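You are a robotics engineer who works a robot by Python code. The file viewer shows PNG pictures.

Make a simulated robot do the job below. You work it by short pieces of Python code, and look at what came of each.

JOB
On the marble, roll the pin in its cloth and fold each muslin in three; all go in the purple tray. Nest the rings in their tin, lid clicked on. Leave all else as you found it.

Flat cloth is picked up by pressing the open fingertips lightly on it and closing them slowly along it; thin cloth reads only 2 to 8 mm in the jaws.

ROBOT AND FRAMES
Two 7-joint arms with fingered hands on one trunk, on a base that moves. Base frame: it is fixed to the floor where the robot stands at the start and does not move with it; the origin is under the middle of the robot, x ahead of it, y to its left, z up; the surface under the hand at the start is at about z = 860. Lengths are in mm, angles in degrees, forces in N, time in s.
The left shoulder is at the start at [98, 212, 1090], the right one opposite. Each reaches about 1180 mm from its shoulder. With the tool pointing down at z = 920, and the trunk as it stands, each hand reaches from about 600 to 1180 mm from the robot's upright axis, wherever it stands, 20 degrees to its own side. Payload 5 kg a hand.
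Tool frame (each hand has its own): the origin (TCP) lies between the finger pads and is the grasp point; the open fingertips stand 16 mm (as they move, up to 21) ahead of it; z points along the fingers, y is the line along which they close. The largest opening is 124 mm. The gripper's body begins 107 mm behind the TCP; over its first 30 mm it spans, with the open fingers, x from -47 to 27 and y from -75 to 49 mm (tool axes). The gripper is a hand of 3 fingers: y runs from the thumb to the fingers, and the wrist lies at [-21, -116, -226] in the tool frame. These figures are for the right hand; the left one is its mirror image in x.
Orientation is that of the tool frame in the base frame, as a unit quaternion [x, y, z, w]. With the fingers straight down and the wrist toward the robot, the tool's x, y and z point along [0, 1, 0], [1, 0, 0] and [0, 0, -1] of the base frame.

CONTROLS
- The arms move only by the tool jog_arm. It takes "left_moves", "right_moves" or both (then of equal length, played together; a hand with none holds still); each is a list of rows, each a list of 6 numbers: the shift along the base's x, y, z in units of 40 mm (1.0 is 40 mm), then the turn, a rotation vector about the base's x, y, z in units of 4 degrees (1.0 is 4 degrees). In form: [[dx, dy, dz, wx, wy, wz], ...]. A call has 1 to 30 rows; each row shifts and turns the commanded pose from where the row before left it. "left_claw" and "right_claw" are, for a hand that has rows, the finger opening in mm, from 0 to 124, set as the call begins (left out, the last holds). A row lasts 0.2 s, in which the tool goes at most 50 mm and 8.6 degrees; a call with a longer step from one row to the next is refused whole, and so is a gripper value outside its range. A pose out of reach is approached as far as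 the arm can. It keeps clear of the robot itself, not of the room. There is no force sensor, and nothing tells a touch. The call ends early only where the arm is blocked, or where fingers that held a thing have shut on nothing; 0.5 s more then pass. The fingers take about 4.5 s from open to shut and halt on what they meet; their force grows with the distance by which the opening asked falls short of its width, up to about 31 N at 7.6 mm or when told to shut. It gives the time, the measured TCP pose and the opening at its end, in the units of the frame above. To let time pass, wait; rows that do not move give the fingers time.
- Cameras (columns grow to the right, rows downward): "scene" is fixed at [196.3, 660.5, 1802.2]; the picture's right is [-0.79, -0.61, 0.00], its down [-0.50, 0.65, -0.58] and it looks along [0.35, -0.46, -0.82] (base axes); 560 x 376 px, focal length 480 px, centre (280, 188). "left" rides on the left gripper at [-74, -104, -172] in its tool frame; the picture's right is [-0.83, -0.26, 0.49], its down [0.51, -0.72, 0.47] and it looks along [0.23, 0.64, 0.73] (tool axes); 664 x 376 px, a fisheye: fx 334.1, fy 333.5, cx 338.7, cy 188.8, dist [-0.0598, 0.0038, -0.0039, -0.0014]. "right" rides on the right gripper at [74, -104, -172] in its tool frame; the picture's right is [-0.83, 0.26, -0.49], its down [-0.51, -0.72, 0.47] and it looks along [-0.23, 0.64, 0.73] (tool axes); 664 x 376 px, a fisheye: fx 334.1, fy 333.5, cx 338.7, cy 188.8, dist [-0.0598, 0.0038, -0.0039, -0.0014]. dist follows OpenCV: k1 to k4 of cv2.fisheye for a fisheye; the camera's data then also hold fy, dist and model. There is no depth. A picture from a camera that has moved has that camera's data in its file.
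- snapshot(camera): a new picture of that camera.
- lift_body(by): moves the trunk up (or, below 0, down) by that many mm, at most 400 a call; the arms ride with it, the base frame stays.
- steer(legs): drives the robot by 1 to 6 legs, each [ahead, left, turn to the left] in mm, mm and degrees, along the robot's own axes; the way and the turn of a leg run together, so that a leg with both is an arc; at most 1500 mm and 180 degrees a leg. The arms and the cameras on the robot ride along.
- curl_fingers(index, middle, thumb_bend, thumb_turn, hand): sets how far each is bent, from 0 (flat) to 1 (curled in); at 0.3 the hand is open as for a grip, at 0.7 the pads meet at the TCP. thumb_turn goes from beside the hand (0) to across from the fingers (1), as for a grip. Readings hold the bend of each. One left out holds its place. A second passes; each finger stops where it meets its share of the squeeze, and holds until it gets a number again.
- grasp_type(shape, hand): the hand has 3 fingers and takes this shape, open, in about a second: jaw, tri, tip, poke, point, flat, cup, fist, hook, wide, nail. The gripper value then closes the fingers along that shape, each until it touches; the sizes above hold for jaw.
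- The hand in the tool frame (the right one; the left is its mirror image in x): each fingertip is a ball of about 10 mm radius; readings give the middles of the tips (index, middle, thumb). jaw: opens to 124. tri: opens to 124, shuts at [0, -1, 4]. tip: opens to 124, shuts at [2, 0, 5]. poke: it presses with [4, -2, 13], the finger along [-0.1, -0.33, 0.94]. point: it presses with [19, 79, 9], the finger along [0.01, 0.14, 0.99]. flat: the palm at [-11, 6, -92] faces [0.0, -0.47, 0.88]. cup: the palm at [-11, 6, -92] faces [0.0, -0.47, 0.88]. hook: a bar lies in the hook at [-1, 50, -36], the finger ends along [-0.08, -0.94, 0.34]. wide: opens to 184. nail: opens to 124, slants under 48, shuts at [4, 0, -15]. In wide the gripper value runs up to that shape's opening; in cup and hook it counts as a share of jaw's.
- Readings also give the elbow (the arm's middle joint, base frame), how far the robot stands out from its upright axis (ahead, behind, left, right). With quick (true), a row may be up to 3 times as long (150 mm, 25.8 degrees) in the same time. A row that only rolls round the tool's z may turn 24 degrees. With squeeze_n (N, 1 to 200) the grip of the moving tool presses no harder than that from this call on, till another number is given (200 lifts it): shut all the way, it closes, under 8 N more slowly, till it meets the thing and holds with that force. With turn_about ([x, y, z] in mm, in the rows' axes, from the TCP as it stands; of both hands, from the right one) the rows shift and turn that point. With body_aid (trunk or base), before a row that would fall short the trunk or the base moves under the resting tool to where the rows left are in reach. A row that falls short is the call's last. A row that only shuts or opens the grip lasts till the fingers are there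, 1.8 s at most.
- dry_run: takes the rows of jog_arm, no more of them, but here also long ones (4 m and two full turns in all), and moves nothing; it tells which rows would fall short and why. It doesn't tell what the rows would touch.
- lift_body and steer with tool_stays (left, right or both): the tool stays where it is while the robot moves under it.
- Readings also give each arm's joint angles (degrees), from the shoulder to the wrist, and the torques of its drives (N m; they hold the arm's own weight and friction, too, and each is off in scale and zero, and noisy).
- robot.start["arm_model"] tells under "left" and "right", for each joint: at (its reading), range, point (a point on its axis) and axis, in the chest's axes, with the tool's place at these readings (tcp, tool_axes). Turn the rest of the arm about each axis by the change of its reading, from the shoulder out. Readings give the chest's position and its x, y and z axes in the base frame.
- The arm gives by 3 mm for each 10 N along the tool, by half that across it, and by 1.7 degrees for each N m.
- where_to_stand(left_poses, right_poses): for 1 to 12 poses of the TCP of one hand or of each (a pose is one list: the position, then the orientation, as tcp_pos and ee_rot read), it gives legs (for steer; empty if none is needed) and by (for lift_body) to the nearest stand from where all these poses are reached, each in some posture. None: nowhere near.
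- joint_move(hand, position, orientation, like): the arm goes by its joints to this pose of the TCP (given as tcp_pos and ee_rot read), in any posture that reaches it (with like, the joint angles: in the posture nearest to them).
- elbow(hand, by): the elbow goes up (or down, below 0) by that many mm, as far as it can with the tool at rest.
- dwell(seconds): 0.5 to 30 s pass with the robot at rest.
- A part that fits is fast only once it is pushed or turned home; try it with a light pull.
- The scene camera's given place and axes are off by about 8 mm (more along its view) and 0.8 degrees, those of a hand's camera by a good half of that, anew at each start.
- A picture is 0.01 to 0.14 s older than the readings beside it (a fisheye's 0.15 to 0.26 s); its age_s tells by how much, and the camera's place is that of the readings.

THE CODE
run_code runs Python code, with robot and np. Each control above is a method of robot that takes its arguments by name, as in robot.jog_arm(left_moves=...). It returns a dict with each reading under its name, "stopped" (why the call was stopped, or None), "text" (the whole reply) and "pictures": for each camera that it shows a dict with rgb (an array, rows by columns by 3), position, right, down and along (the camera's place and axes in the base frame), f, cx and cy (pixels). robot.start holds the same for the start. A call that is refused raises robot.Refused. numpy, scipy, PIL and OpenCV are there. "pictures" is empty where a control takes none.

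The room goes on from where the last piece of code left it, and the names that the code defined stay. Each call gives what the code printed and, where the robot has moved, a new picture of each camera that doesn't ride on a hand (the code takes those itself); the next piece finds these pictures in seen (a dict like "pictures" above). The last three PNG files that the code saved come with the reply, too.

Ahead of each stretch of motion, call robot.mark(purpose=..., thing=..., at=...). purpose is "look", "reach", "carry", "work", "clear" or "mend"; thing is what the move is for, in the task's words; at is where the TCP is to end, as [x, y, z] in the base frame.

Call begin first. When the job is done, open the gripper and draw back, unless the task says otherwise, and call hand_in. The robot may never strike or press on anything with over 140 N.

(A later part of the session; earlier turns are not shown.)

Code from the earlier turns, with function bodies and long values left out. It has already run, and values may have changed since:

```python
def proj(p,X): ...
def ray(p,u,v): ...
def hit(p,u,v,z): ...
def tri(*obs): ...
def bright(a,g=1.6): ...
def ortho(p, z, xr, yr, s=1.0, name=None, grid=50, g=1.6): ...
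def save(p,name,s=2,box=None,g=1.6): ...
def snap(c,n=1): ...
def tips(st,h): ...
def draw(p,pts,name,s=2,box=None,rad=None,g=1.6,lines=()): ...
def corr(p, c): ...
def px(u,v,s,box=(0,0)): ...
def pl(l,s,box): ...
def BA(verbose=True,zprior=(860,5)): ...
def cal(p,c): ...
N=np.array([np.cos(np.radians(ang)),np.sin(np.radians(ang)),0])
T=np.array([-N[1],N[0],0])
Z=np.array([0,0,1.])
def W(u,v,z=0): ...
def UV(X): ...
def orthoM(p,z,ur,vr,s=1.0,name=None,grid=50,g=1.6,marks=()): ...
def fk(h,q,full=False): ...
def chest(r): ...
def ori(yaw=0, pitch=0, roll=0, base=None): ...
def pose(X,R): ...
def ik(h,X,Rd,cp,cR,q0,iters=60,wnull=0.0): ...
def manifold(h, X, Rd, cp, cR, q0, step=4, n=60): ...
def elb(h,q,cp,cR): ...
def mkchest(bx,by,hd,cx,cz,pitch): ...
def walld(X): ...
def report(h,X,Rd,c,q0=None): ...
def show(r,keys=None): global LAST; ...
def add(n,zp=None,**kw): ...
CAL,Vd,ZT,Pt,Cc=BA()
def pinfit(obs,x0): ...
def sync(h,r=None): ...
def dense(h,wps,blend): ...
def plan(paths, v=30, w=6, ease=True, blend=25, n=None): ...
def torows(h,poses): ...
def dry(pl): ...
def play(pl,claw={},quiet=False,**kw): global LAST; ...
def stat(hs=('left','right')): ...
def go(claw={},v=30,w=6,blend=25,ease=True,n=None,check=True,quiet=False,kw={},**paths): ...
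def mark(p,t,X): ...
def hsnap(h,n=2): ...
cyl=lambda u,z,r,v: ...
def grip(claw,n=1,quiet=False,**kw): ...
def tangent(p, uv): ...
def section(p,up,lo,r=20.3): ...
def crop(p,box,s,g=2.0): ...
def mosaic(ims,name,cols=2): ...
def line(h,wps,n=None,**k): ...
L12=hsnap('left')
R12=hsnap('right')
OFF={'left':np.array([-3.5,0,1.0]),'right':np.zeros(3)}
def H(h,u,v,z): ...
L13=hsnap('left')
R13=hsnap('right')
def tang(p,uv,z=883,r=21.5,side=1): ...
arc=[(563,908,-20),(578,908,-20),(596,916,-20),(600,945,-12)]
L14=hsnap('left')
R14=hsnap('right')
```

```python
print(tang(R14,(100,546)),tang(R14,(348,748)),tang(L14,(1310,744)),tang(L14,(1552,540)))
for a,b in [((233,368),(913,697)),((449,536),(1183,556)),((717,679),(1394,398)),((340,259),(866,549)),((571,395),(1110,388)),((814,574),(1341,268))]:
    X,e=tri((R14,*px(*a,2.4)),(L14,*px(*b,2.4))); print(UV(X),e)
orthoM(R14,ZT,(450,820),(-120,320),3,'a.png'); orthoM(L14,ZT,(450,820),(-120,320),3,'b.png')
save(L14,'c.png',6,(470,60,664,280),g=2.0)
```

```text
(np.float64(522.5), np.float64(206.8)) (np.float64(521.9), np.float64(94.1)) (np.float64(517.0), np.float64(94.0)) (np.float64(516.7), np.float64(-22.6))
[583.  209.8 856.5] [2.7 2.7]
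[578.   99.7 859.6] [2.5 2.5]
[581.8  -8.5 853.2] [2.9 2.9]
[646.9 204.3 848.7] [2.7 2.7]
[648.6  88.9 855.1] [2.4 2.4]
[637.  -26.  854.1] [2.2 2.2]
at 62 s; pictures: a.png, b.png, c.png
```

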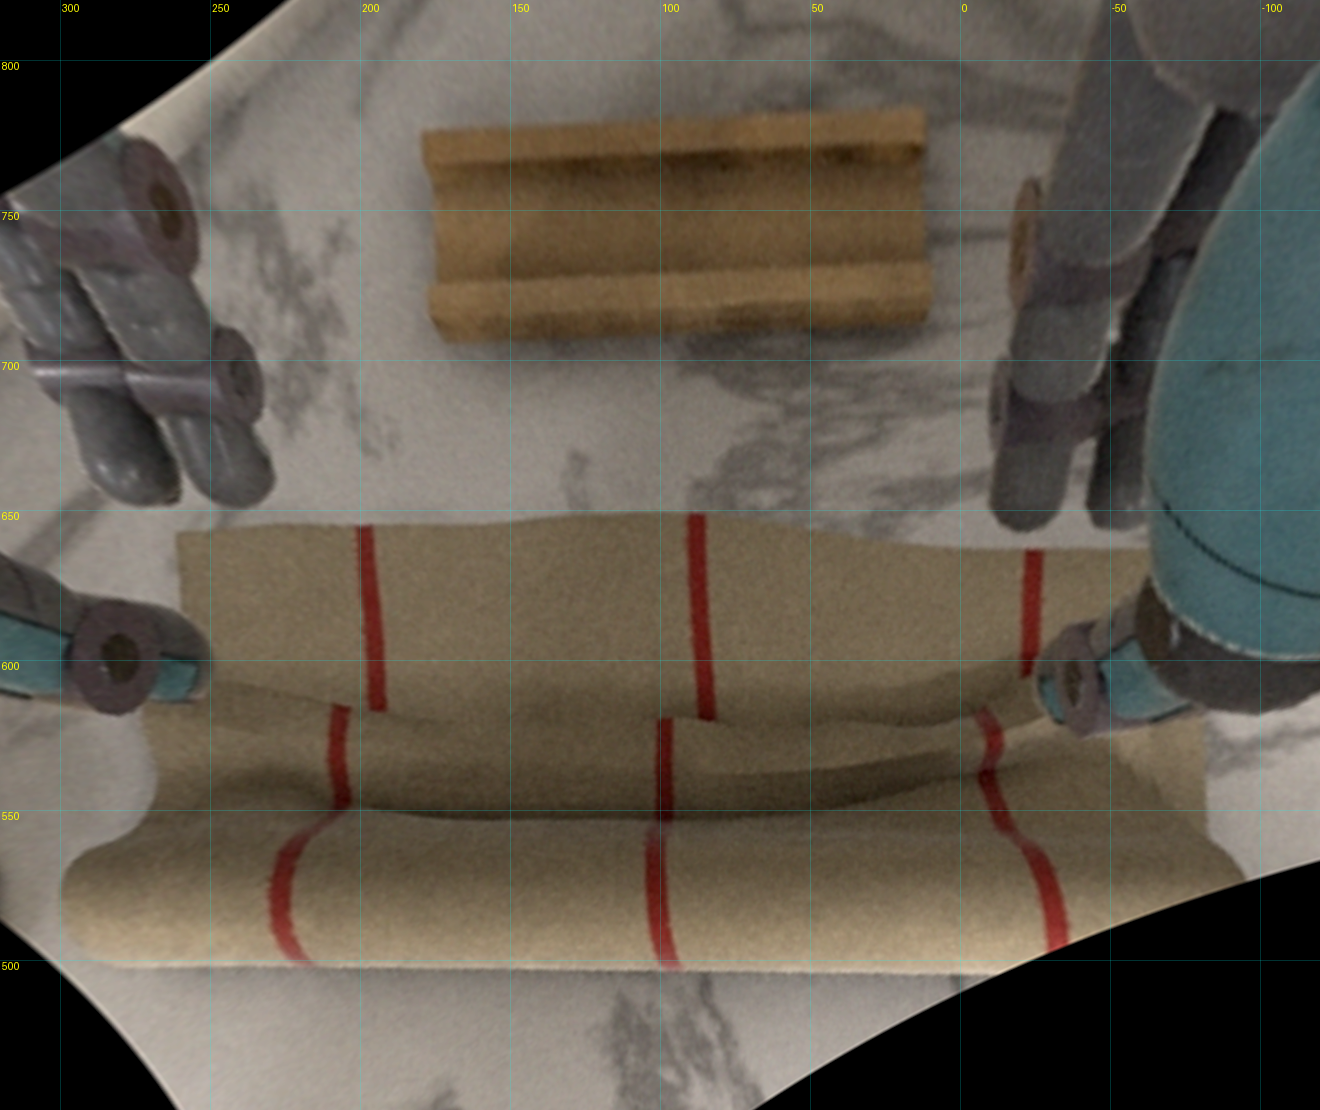

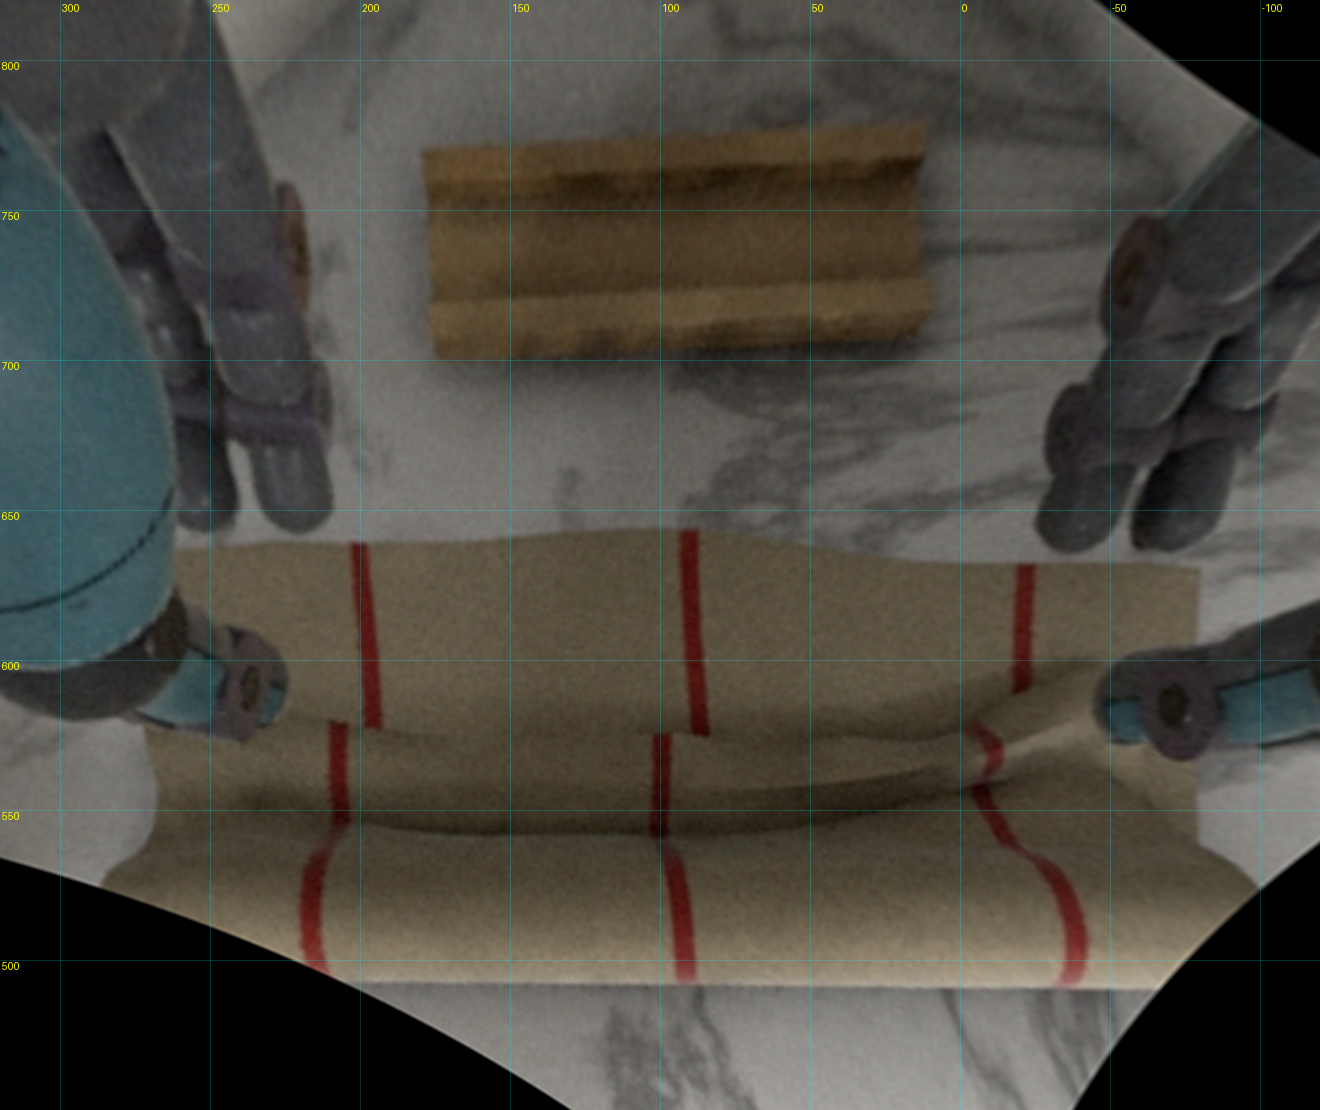

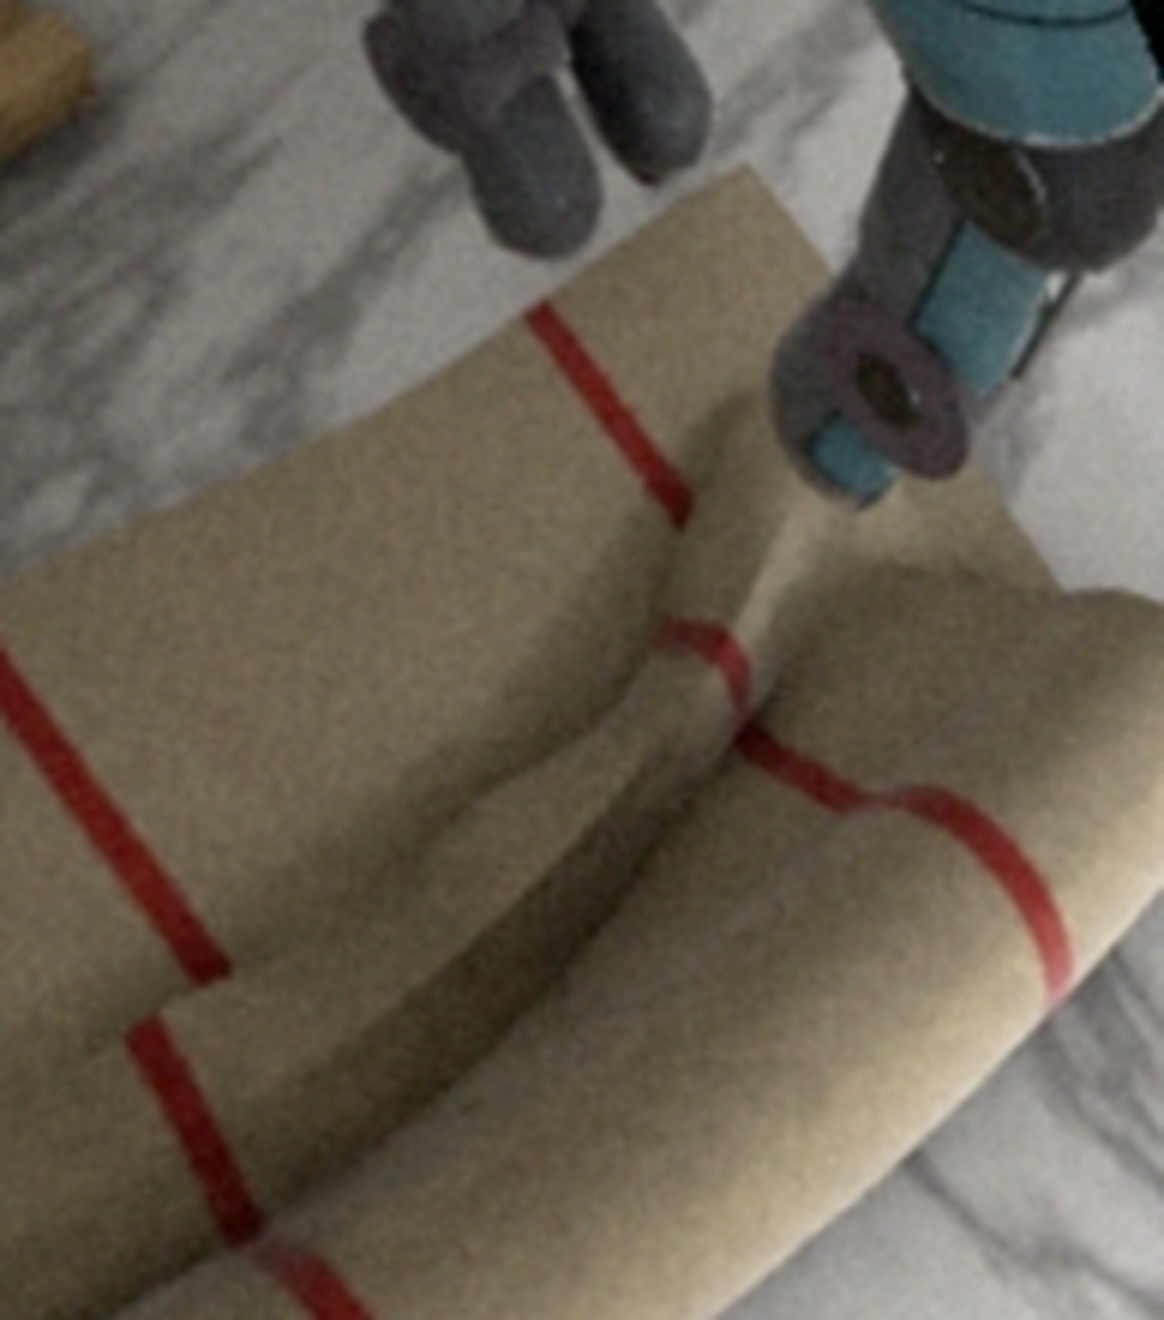

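```python
mark('reach','pin in its cloth',W(445,105,825))
r=robot.grasp_type(shape='flat',hand='right'); LAST=r; print(r['right_fingertips'],r['right_bend'],r['right_grip_width'])
pl=plan({'left':[(W(560,290,975),ori(-25,0)),(W(530,330,975),ori(-50,0))],'right':[(W(500,60,920),ori(0,12)),(W(445,105,850),ori(0,27))]},v=28,w=6)
print(dry(pl))
```

```text
[[15.9, 115.8, -26.9], [-14.5, 122.2, -15.0], [55.6, 66.9, -57.3]] [0.03, 0.05, 0.33, 0.12] 118.9
every row is in reach
left fingertips at the last pose, as now bent (base frame): [[588.0, -200.0, 971.0], [610.0, -203.0, 972.0], [603.0, -152.0, 973.0]]
right fingertips at the last pose, as now bent (base frame): [[447.0, -321.0, 926.0], [431.0, -349.0, 918.0], [438.0, -252.0, 931.0]]
at 63 s; pictures: scene
```

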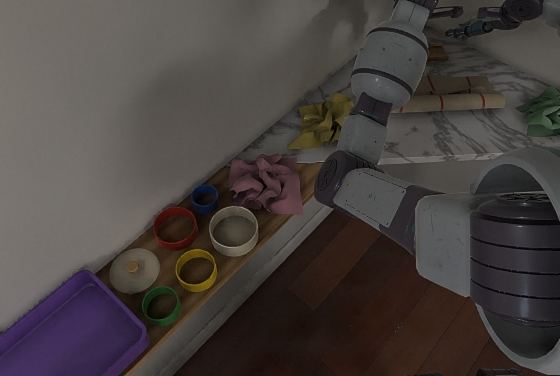

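```python
go(left=[(W(560,290,975),ori(-25,0)),(W(530,330,975),ori(-50,0))],right=[(W(500,50,920),ori(0,12)),(W(445,90,856),ori(0,27))],v=28,w=6)
print(LAST['right_bend'])
L15=hsnap('left'); R15=hsnap('right'); S15=cal(snap('scene',2),'scene')
draw(L15,tips(LAST,'right'),'a.png',2.4,rad=10); draw(R15,tips(LAST,'right'),'b.png',2.4,rad=10); save(S15,'c.png',7,(340,10,560,170),g=2)
print(tips(LAST,'right')@np.array([N,T,Z]).T)
```

```text
t66.2 left uvz [530.1 329.7 974.9] err [ 0.1 -0.3 -0.1] [-0.  -0.3  0.2] w 31.0 tips [[-7.8, 24.5, 5.0], [15.1, 24.1, 4.6], [0.2, -25.4, 3.2]] 
    q [ 48.  34. -19.  97.  60. -83. -24.] tq [35.04, 14.55, 10.04, 10.66, 0.5, 1.31, 0.24] elb [  86.  566. 1026.] wall 270
t66.2 right uvz [444.8  89.6 855.5] err [-0.2 -0.4 -0.5] [-0.2  0.1 -0.1] w 0.0 tips [[16.9, 119.5, -30.0], [-15.3, 131.8, -24.4], [50.9, 69.2, -57.9]] 
    q [ 62.  35. -87. 114. -15. -79.  90.] tq [26.47, 3.88, 16.01, 11.88, -2.06, 0.14, 0.03] elb [ 139. -358. 1065.] wall 240
[0.0, 0.0, 0.71, 0.0]
[[537.84646667 106.59539334 936.27195532]
 [551.27830548  74.36773533 936.94557656]
 [480.44094037 140.72830588 938.28437458]]
at 66 s; pictures: scene, a.png, b.png, c.png
```

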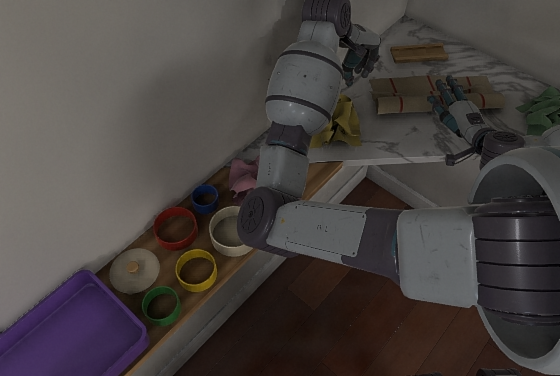

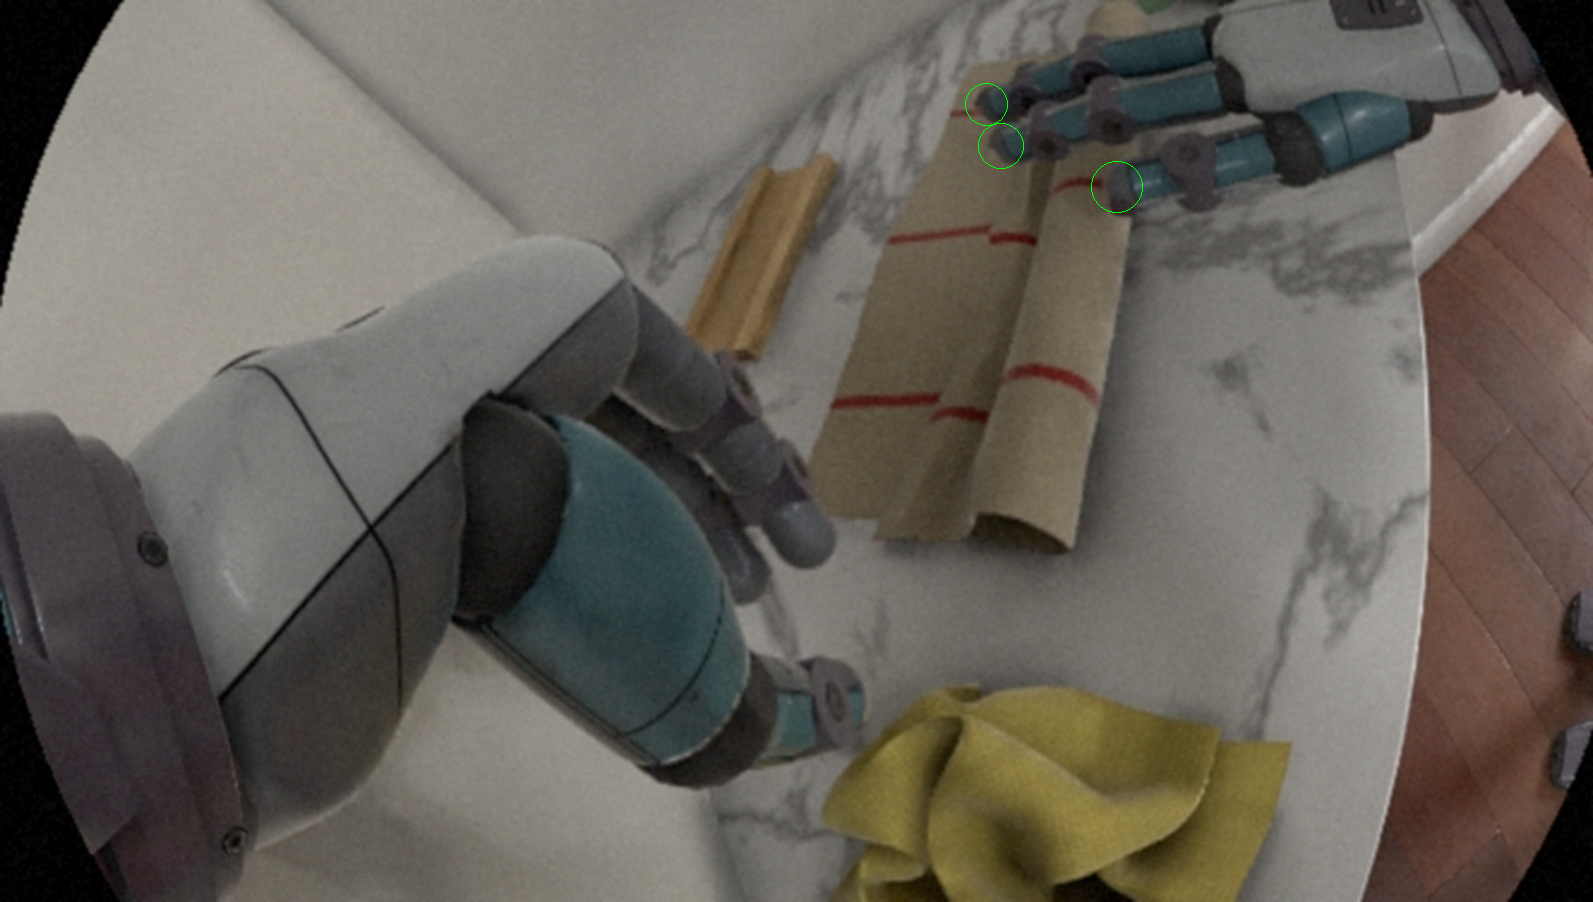

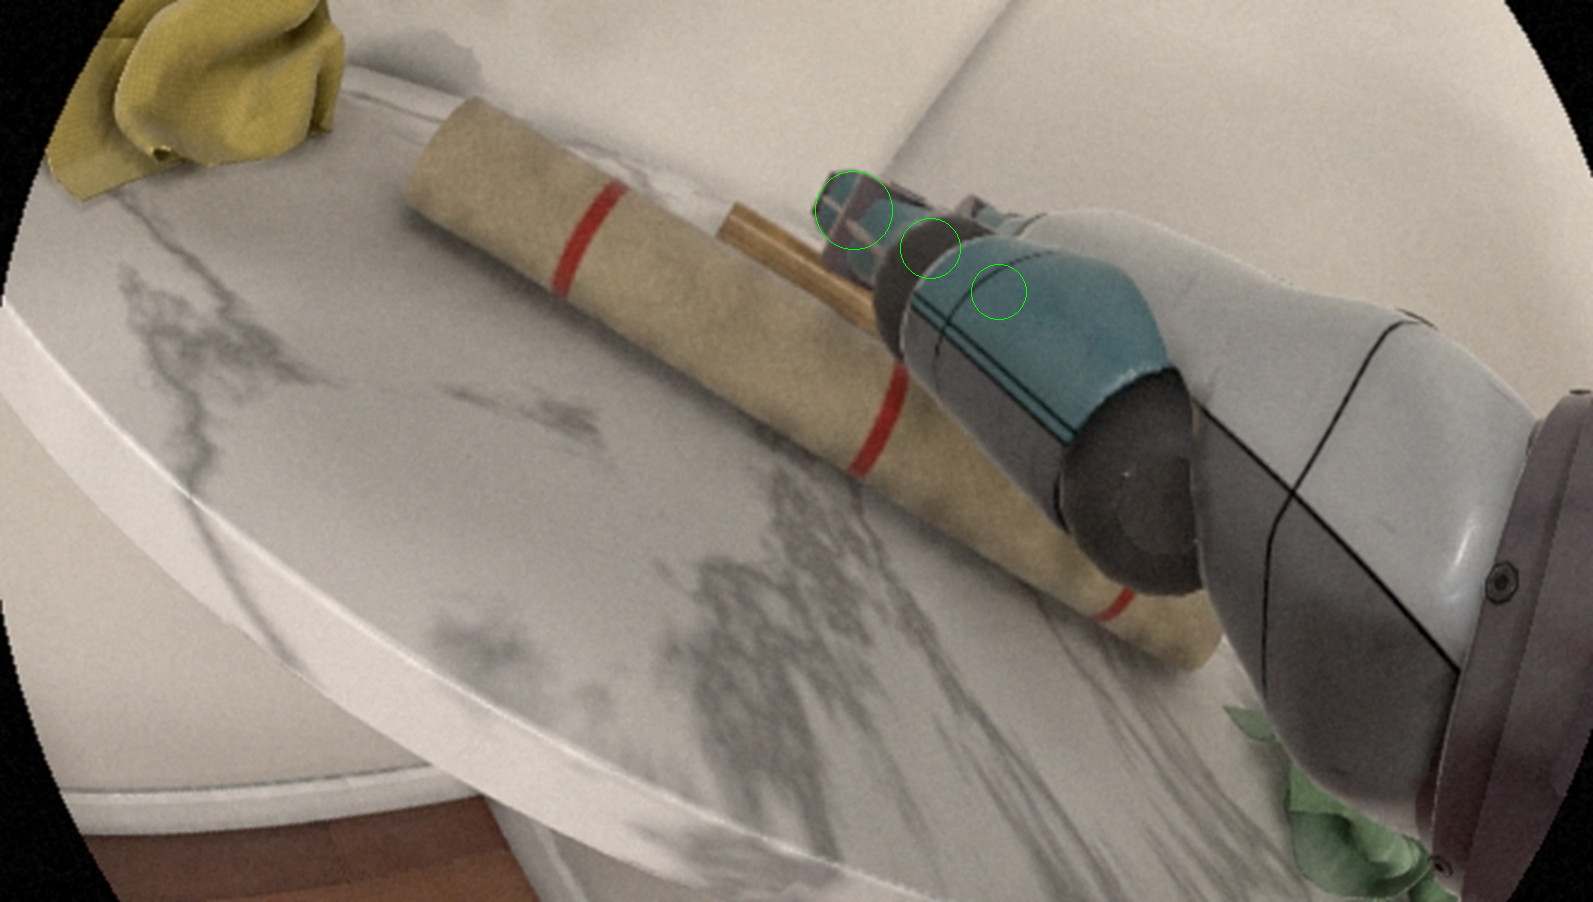

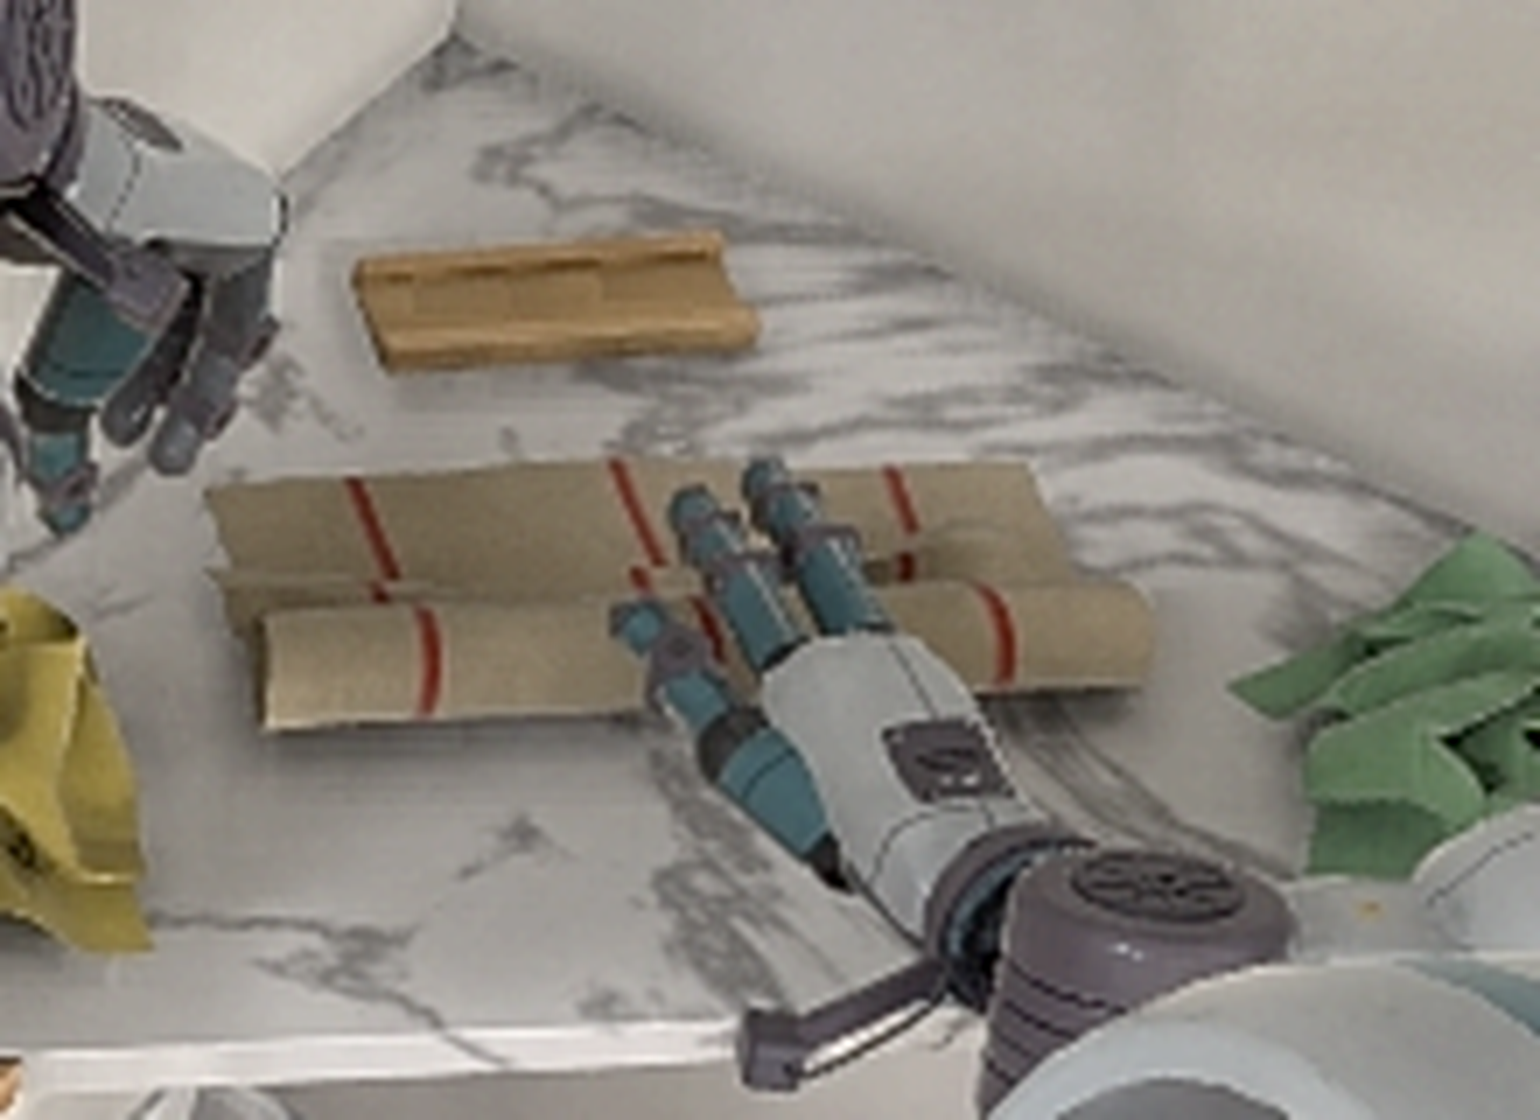

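```python
mark('work','pin in its cloth',W(700,95,832))
go(right=[(W(450,95,840),ori(0,28)),(W(450,95,832),ori(0,28))],v=[10,4],blend=0)
```

```text
t67.5 right uvz [450.5  95.1 832.1] err [0.5 0.1 0.1] [-0.1 -0.1 -0.1] w 0.0 tips [[16.9, 119.5, -30.0], [-15.3, 131.8, -24.4], [50.9, 69.2, -57.9]] 
    q [ 61.  33. -88. 111. -18. -78.  92.] tq [25.63, 3.18, 15.57, 10.83, -2.0, 0.19, 0.08] elb [ 138. -349. 1056.] wall 247
at 68 s; pictures: scene
```

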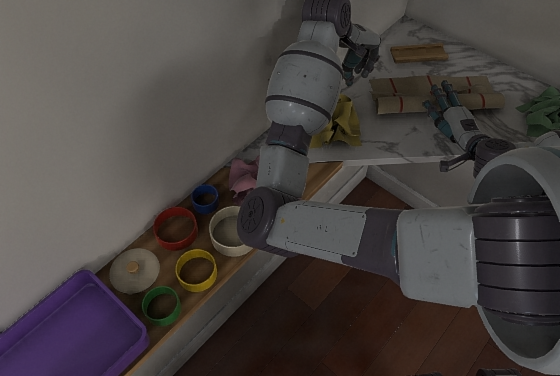

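```python
go(right=[(W(450,95,829),ori(0,28)),(W(416,95,829),ori(0,28))],v=[2,7],blend=0,ease=False)
L16=hsnap('left'); save(L16,'a.png',4,(290,0,664,270))
```

```text
t69.3 right uvz [416.1  95.4 829.3] err [0.1 0.4 0.3] [-0.  -0.1 -0.1] w 0.0 tips [[16.9, 119.5, -30.0], [-15.3, 131.8, -24.4], [50.9, 69.2, -57.9]] 
    q [ 59.  34. -89. 114. -21. -80.  93.] tq [23.75, 4.23, 14.96, 12.2, -1.84, 0.0, -0.02] elb [ 125. -355. 1048.] wall 253
at 69 s; pictures: scene, a.png
```

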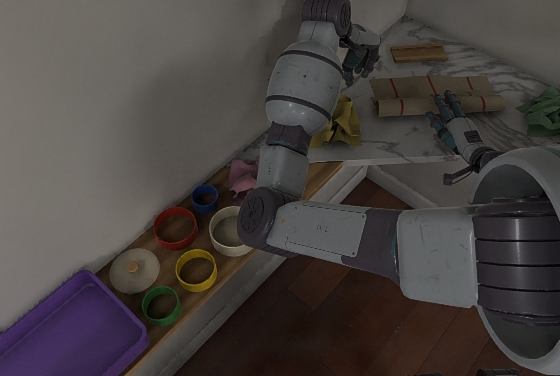

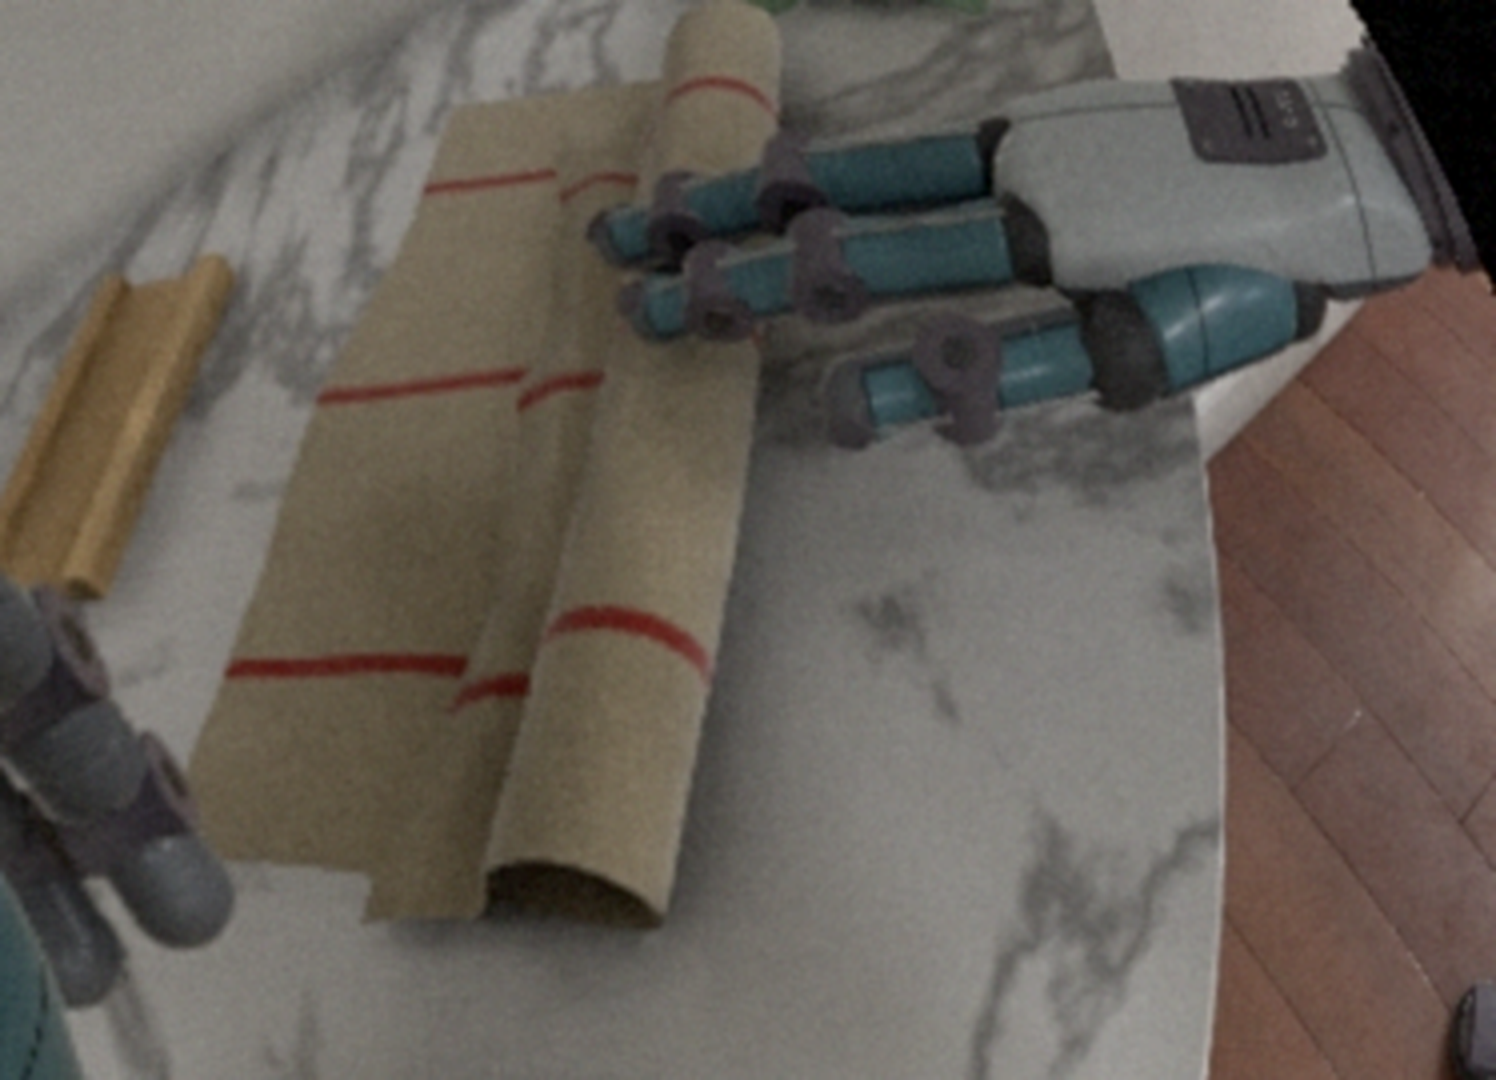

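```python
R16=hsnap('right'); S16=cal(snap('scene',2),'scene')
orthoM(L15,ZT,(430,700),(-120,320),3,'a.png'); orthoM(L16,ZT,(430,700),(-120,320),3,'b.png'); save(R16,'c.png',2.4)
```

```text
at 69 s; pictures: a.png, b.png, c.png
```

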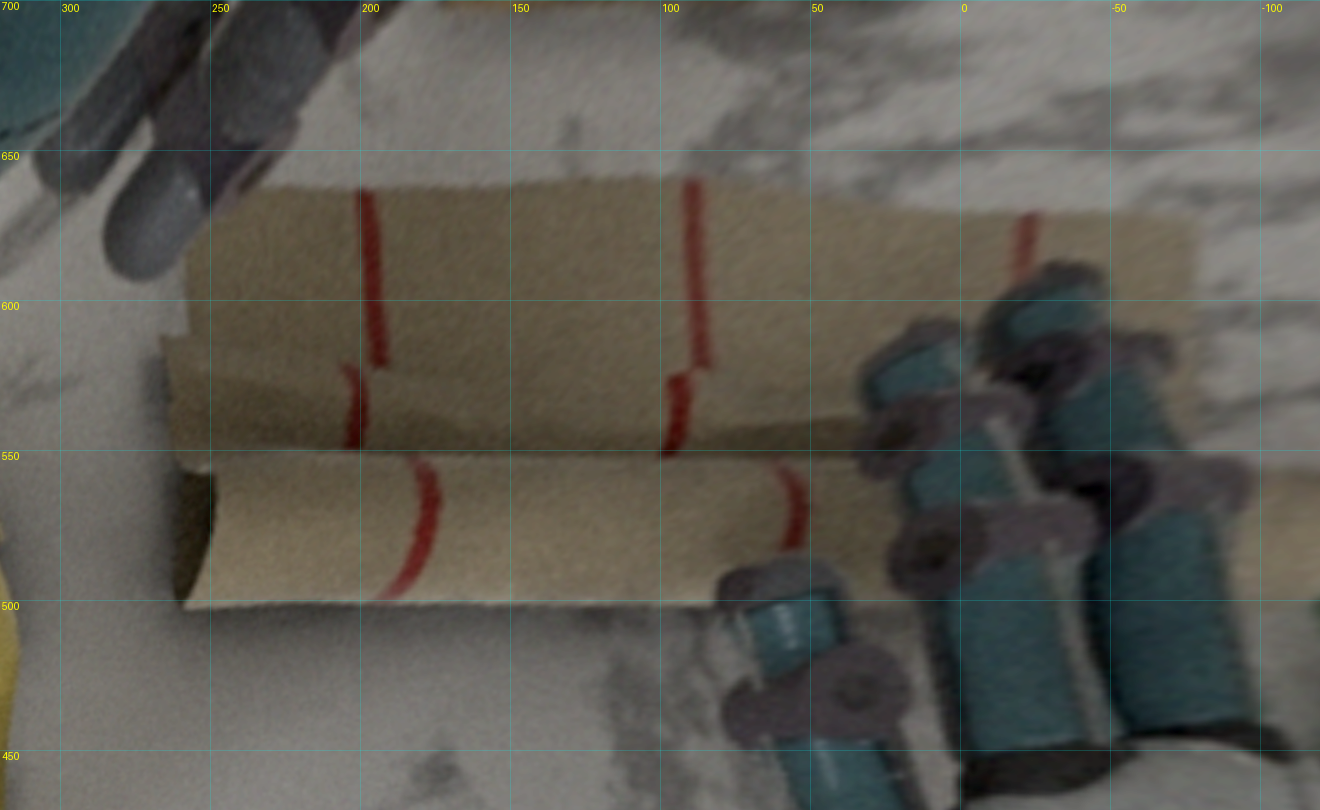

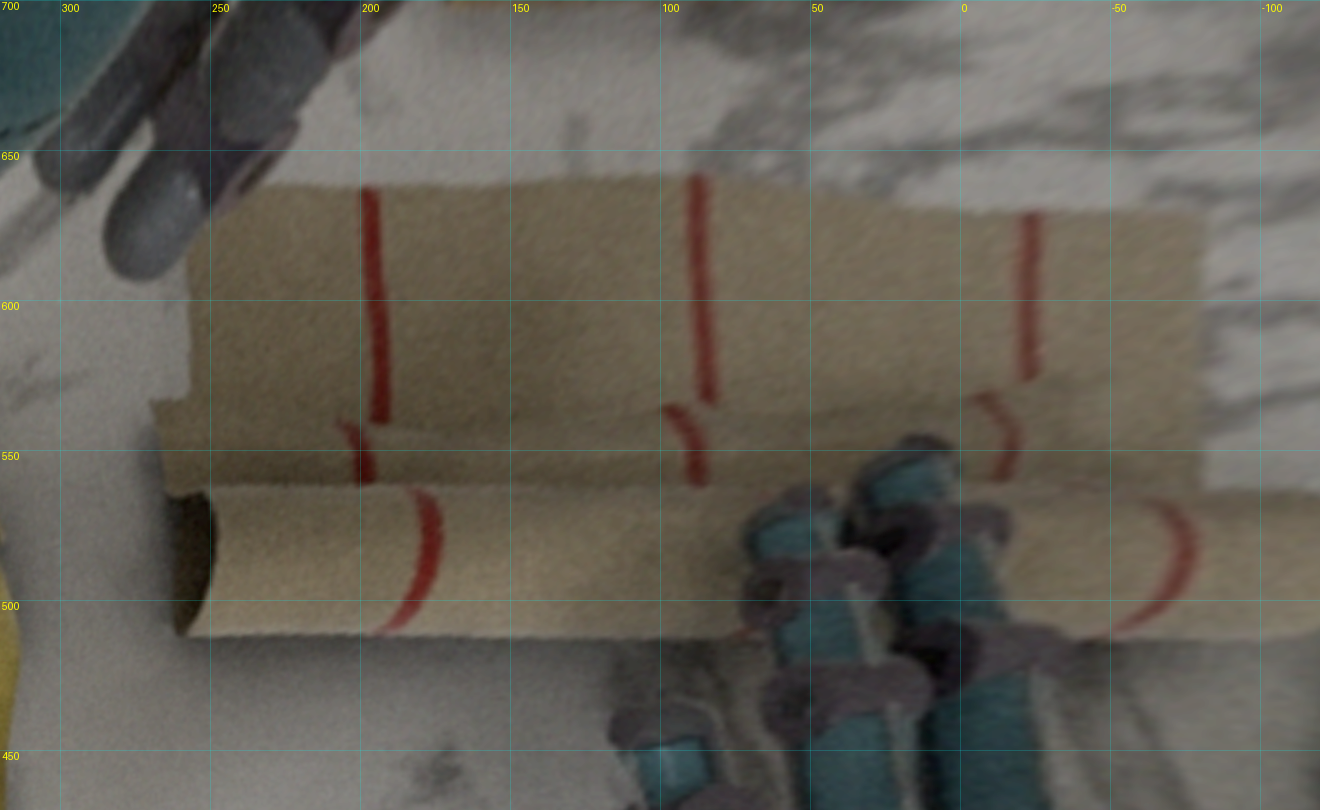

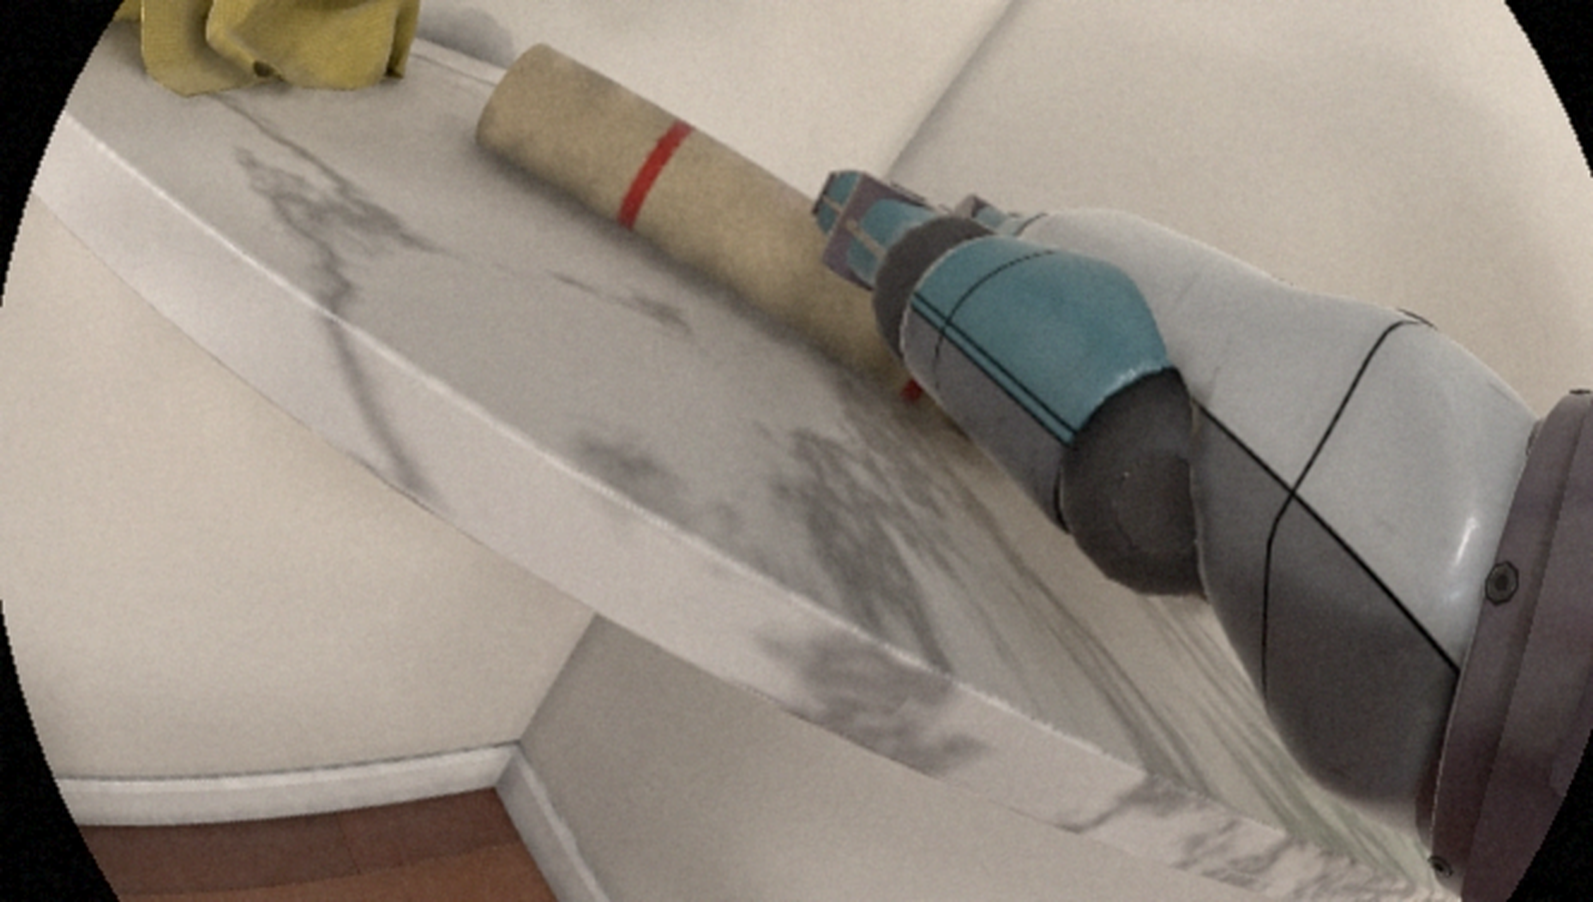

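```python
go(right=[(W(420,95,826.5),ori(0,28)),(W(550,95,827),ori(0,28))],v=[3,10],blend=0,ease=False)
L17=hsnap('left'); save(L17,'a.png',4,(290,0,664,270)); orthoM(L17,ZT,(430,700),(-120,320),3,'b.png')
```

```text
t72.9 right uvz [550.8  96.2 830.8] err [0.8 1.2 3.8] [ 0.7 -0.4 -0. ] w 118.9 tips [[16.9, 118.6, -29.8], [-15.3, 131.8, -24.4], [50.3, 70.0, -58.1]] 
    q [ 65.  30. -86.  98. -14. -68.  92.] tq [24.06, 2.74, 12.89, 7.62, -0.47, 0.32, -0.55] elb [ 170. -322. 1072.] wall 244
at 73 s; pictures: scene, a.png, b.png
```

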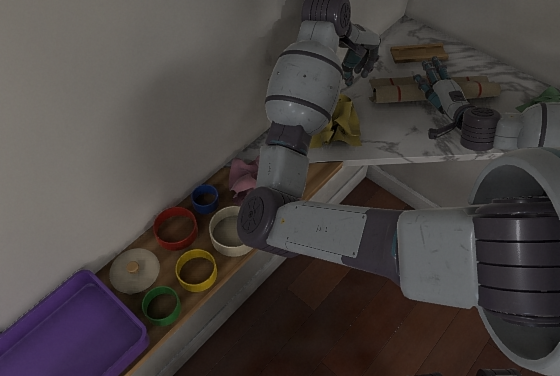

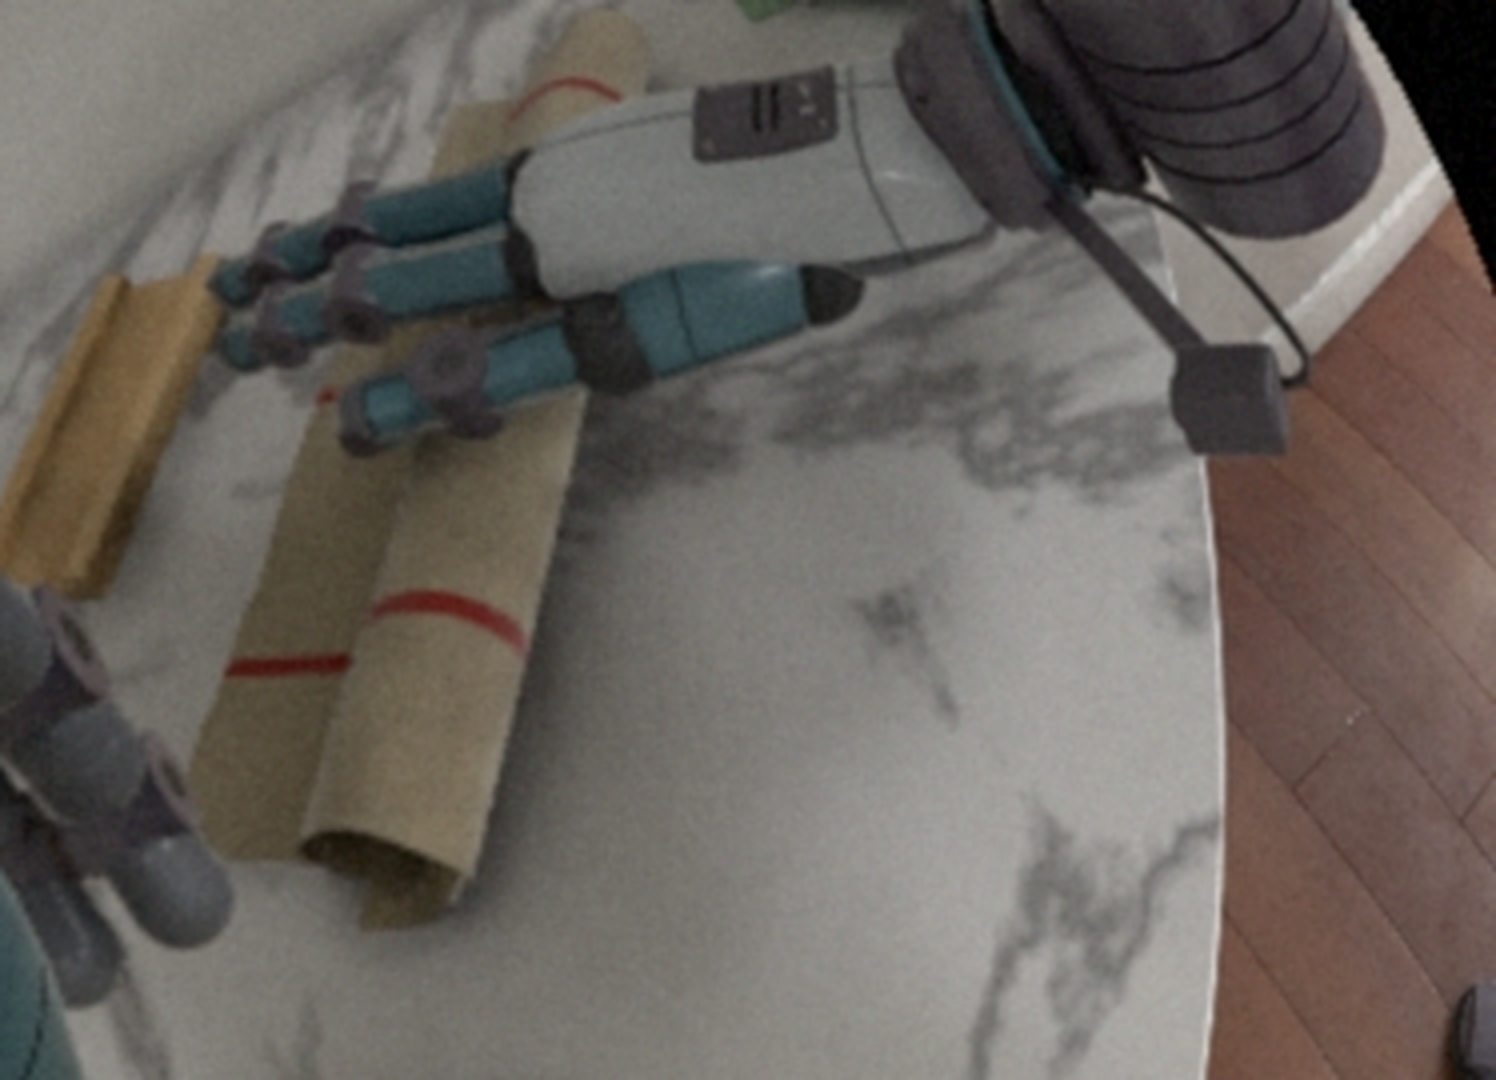

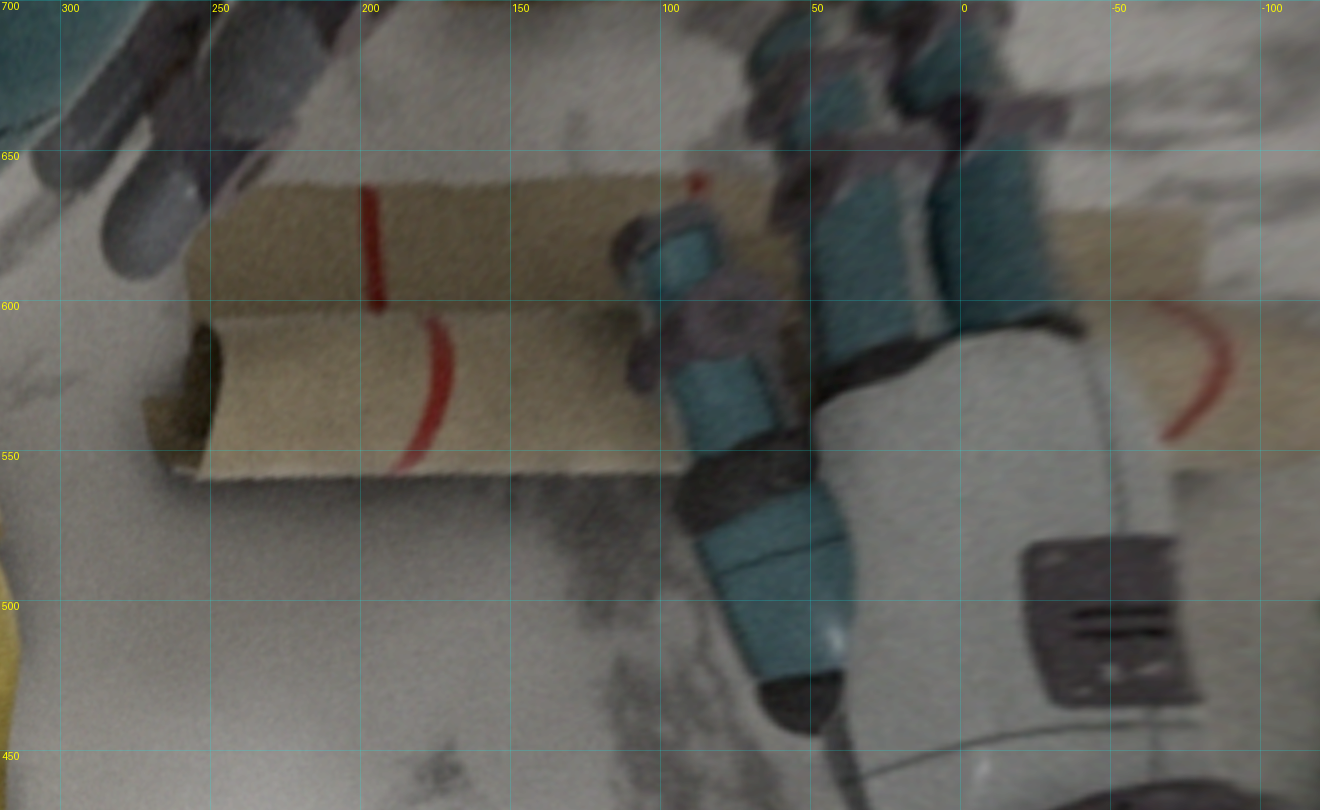

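```python
# sign check for a small roll that raises the thumb side (+x of the tool)
print((ori(0,28,2.5)@np.array([50,0,0]))[2])
go(right=[(W(550,95,843),ori(0,28)),(W(478,93,843),ori(0,28)),(W(478,93,828.5),ori(0,28)),(W(560,93,829),ori(0,28)),(W(630,93,830),ori(0,28,2.5))],v=[10,25,6,10,10],blend=5,ease=False)
L18=hsnap('left'); save(L18,'a.png',4,(290,0,664,270)); orthoM(L18,ZT,(500,770),(-120,320),3,'b.png')
```

```text
2.180969368266798
t78.4 right uvz [631.3  93.9 832. ] err [1.3 0.9 2. ] [ 0.1  0.3 -0.1] w 118.9 tips [[16.9, 118.6, -29.8], [-15.3, 131.8, -24.4], [51.4, 70.2, -58.0]] 
    q [ 68.  26. -84.  87. -10. -58.  91.] tq [30.71, 2.85, 15.16, 8.34, -0.91, 0.19, -0.27] elb [ 194. -296. 1085.] wall 245
at 79 s; pictures: scene, a.png, b.png
```

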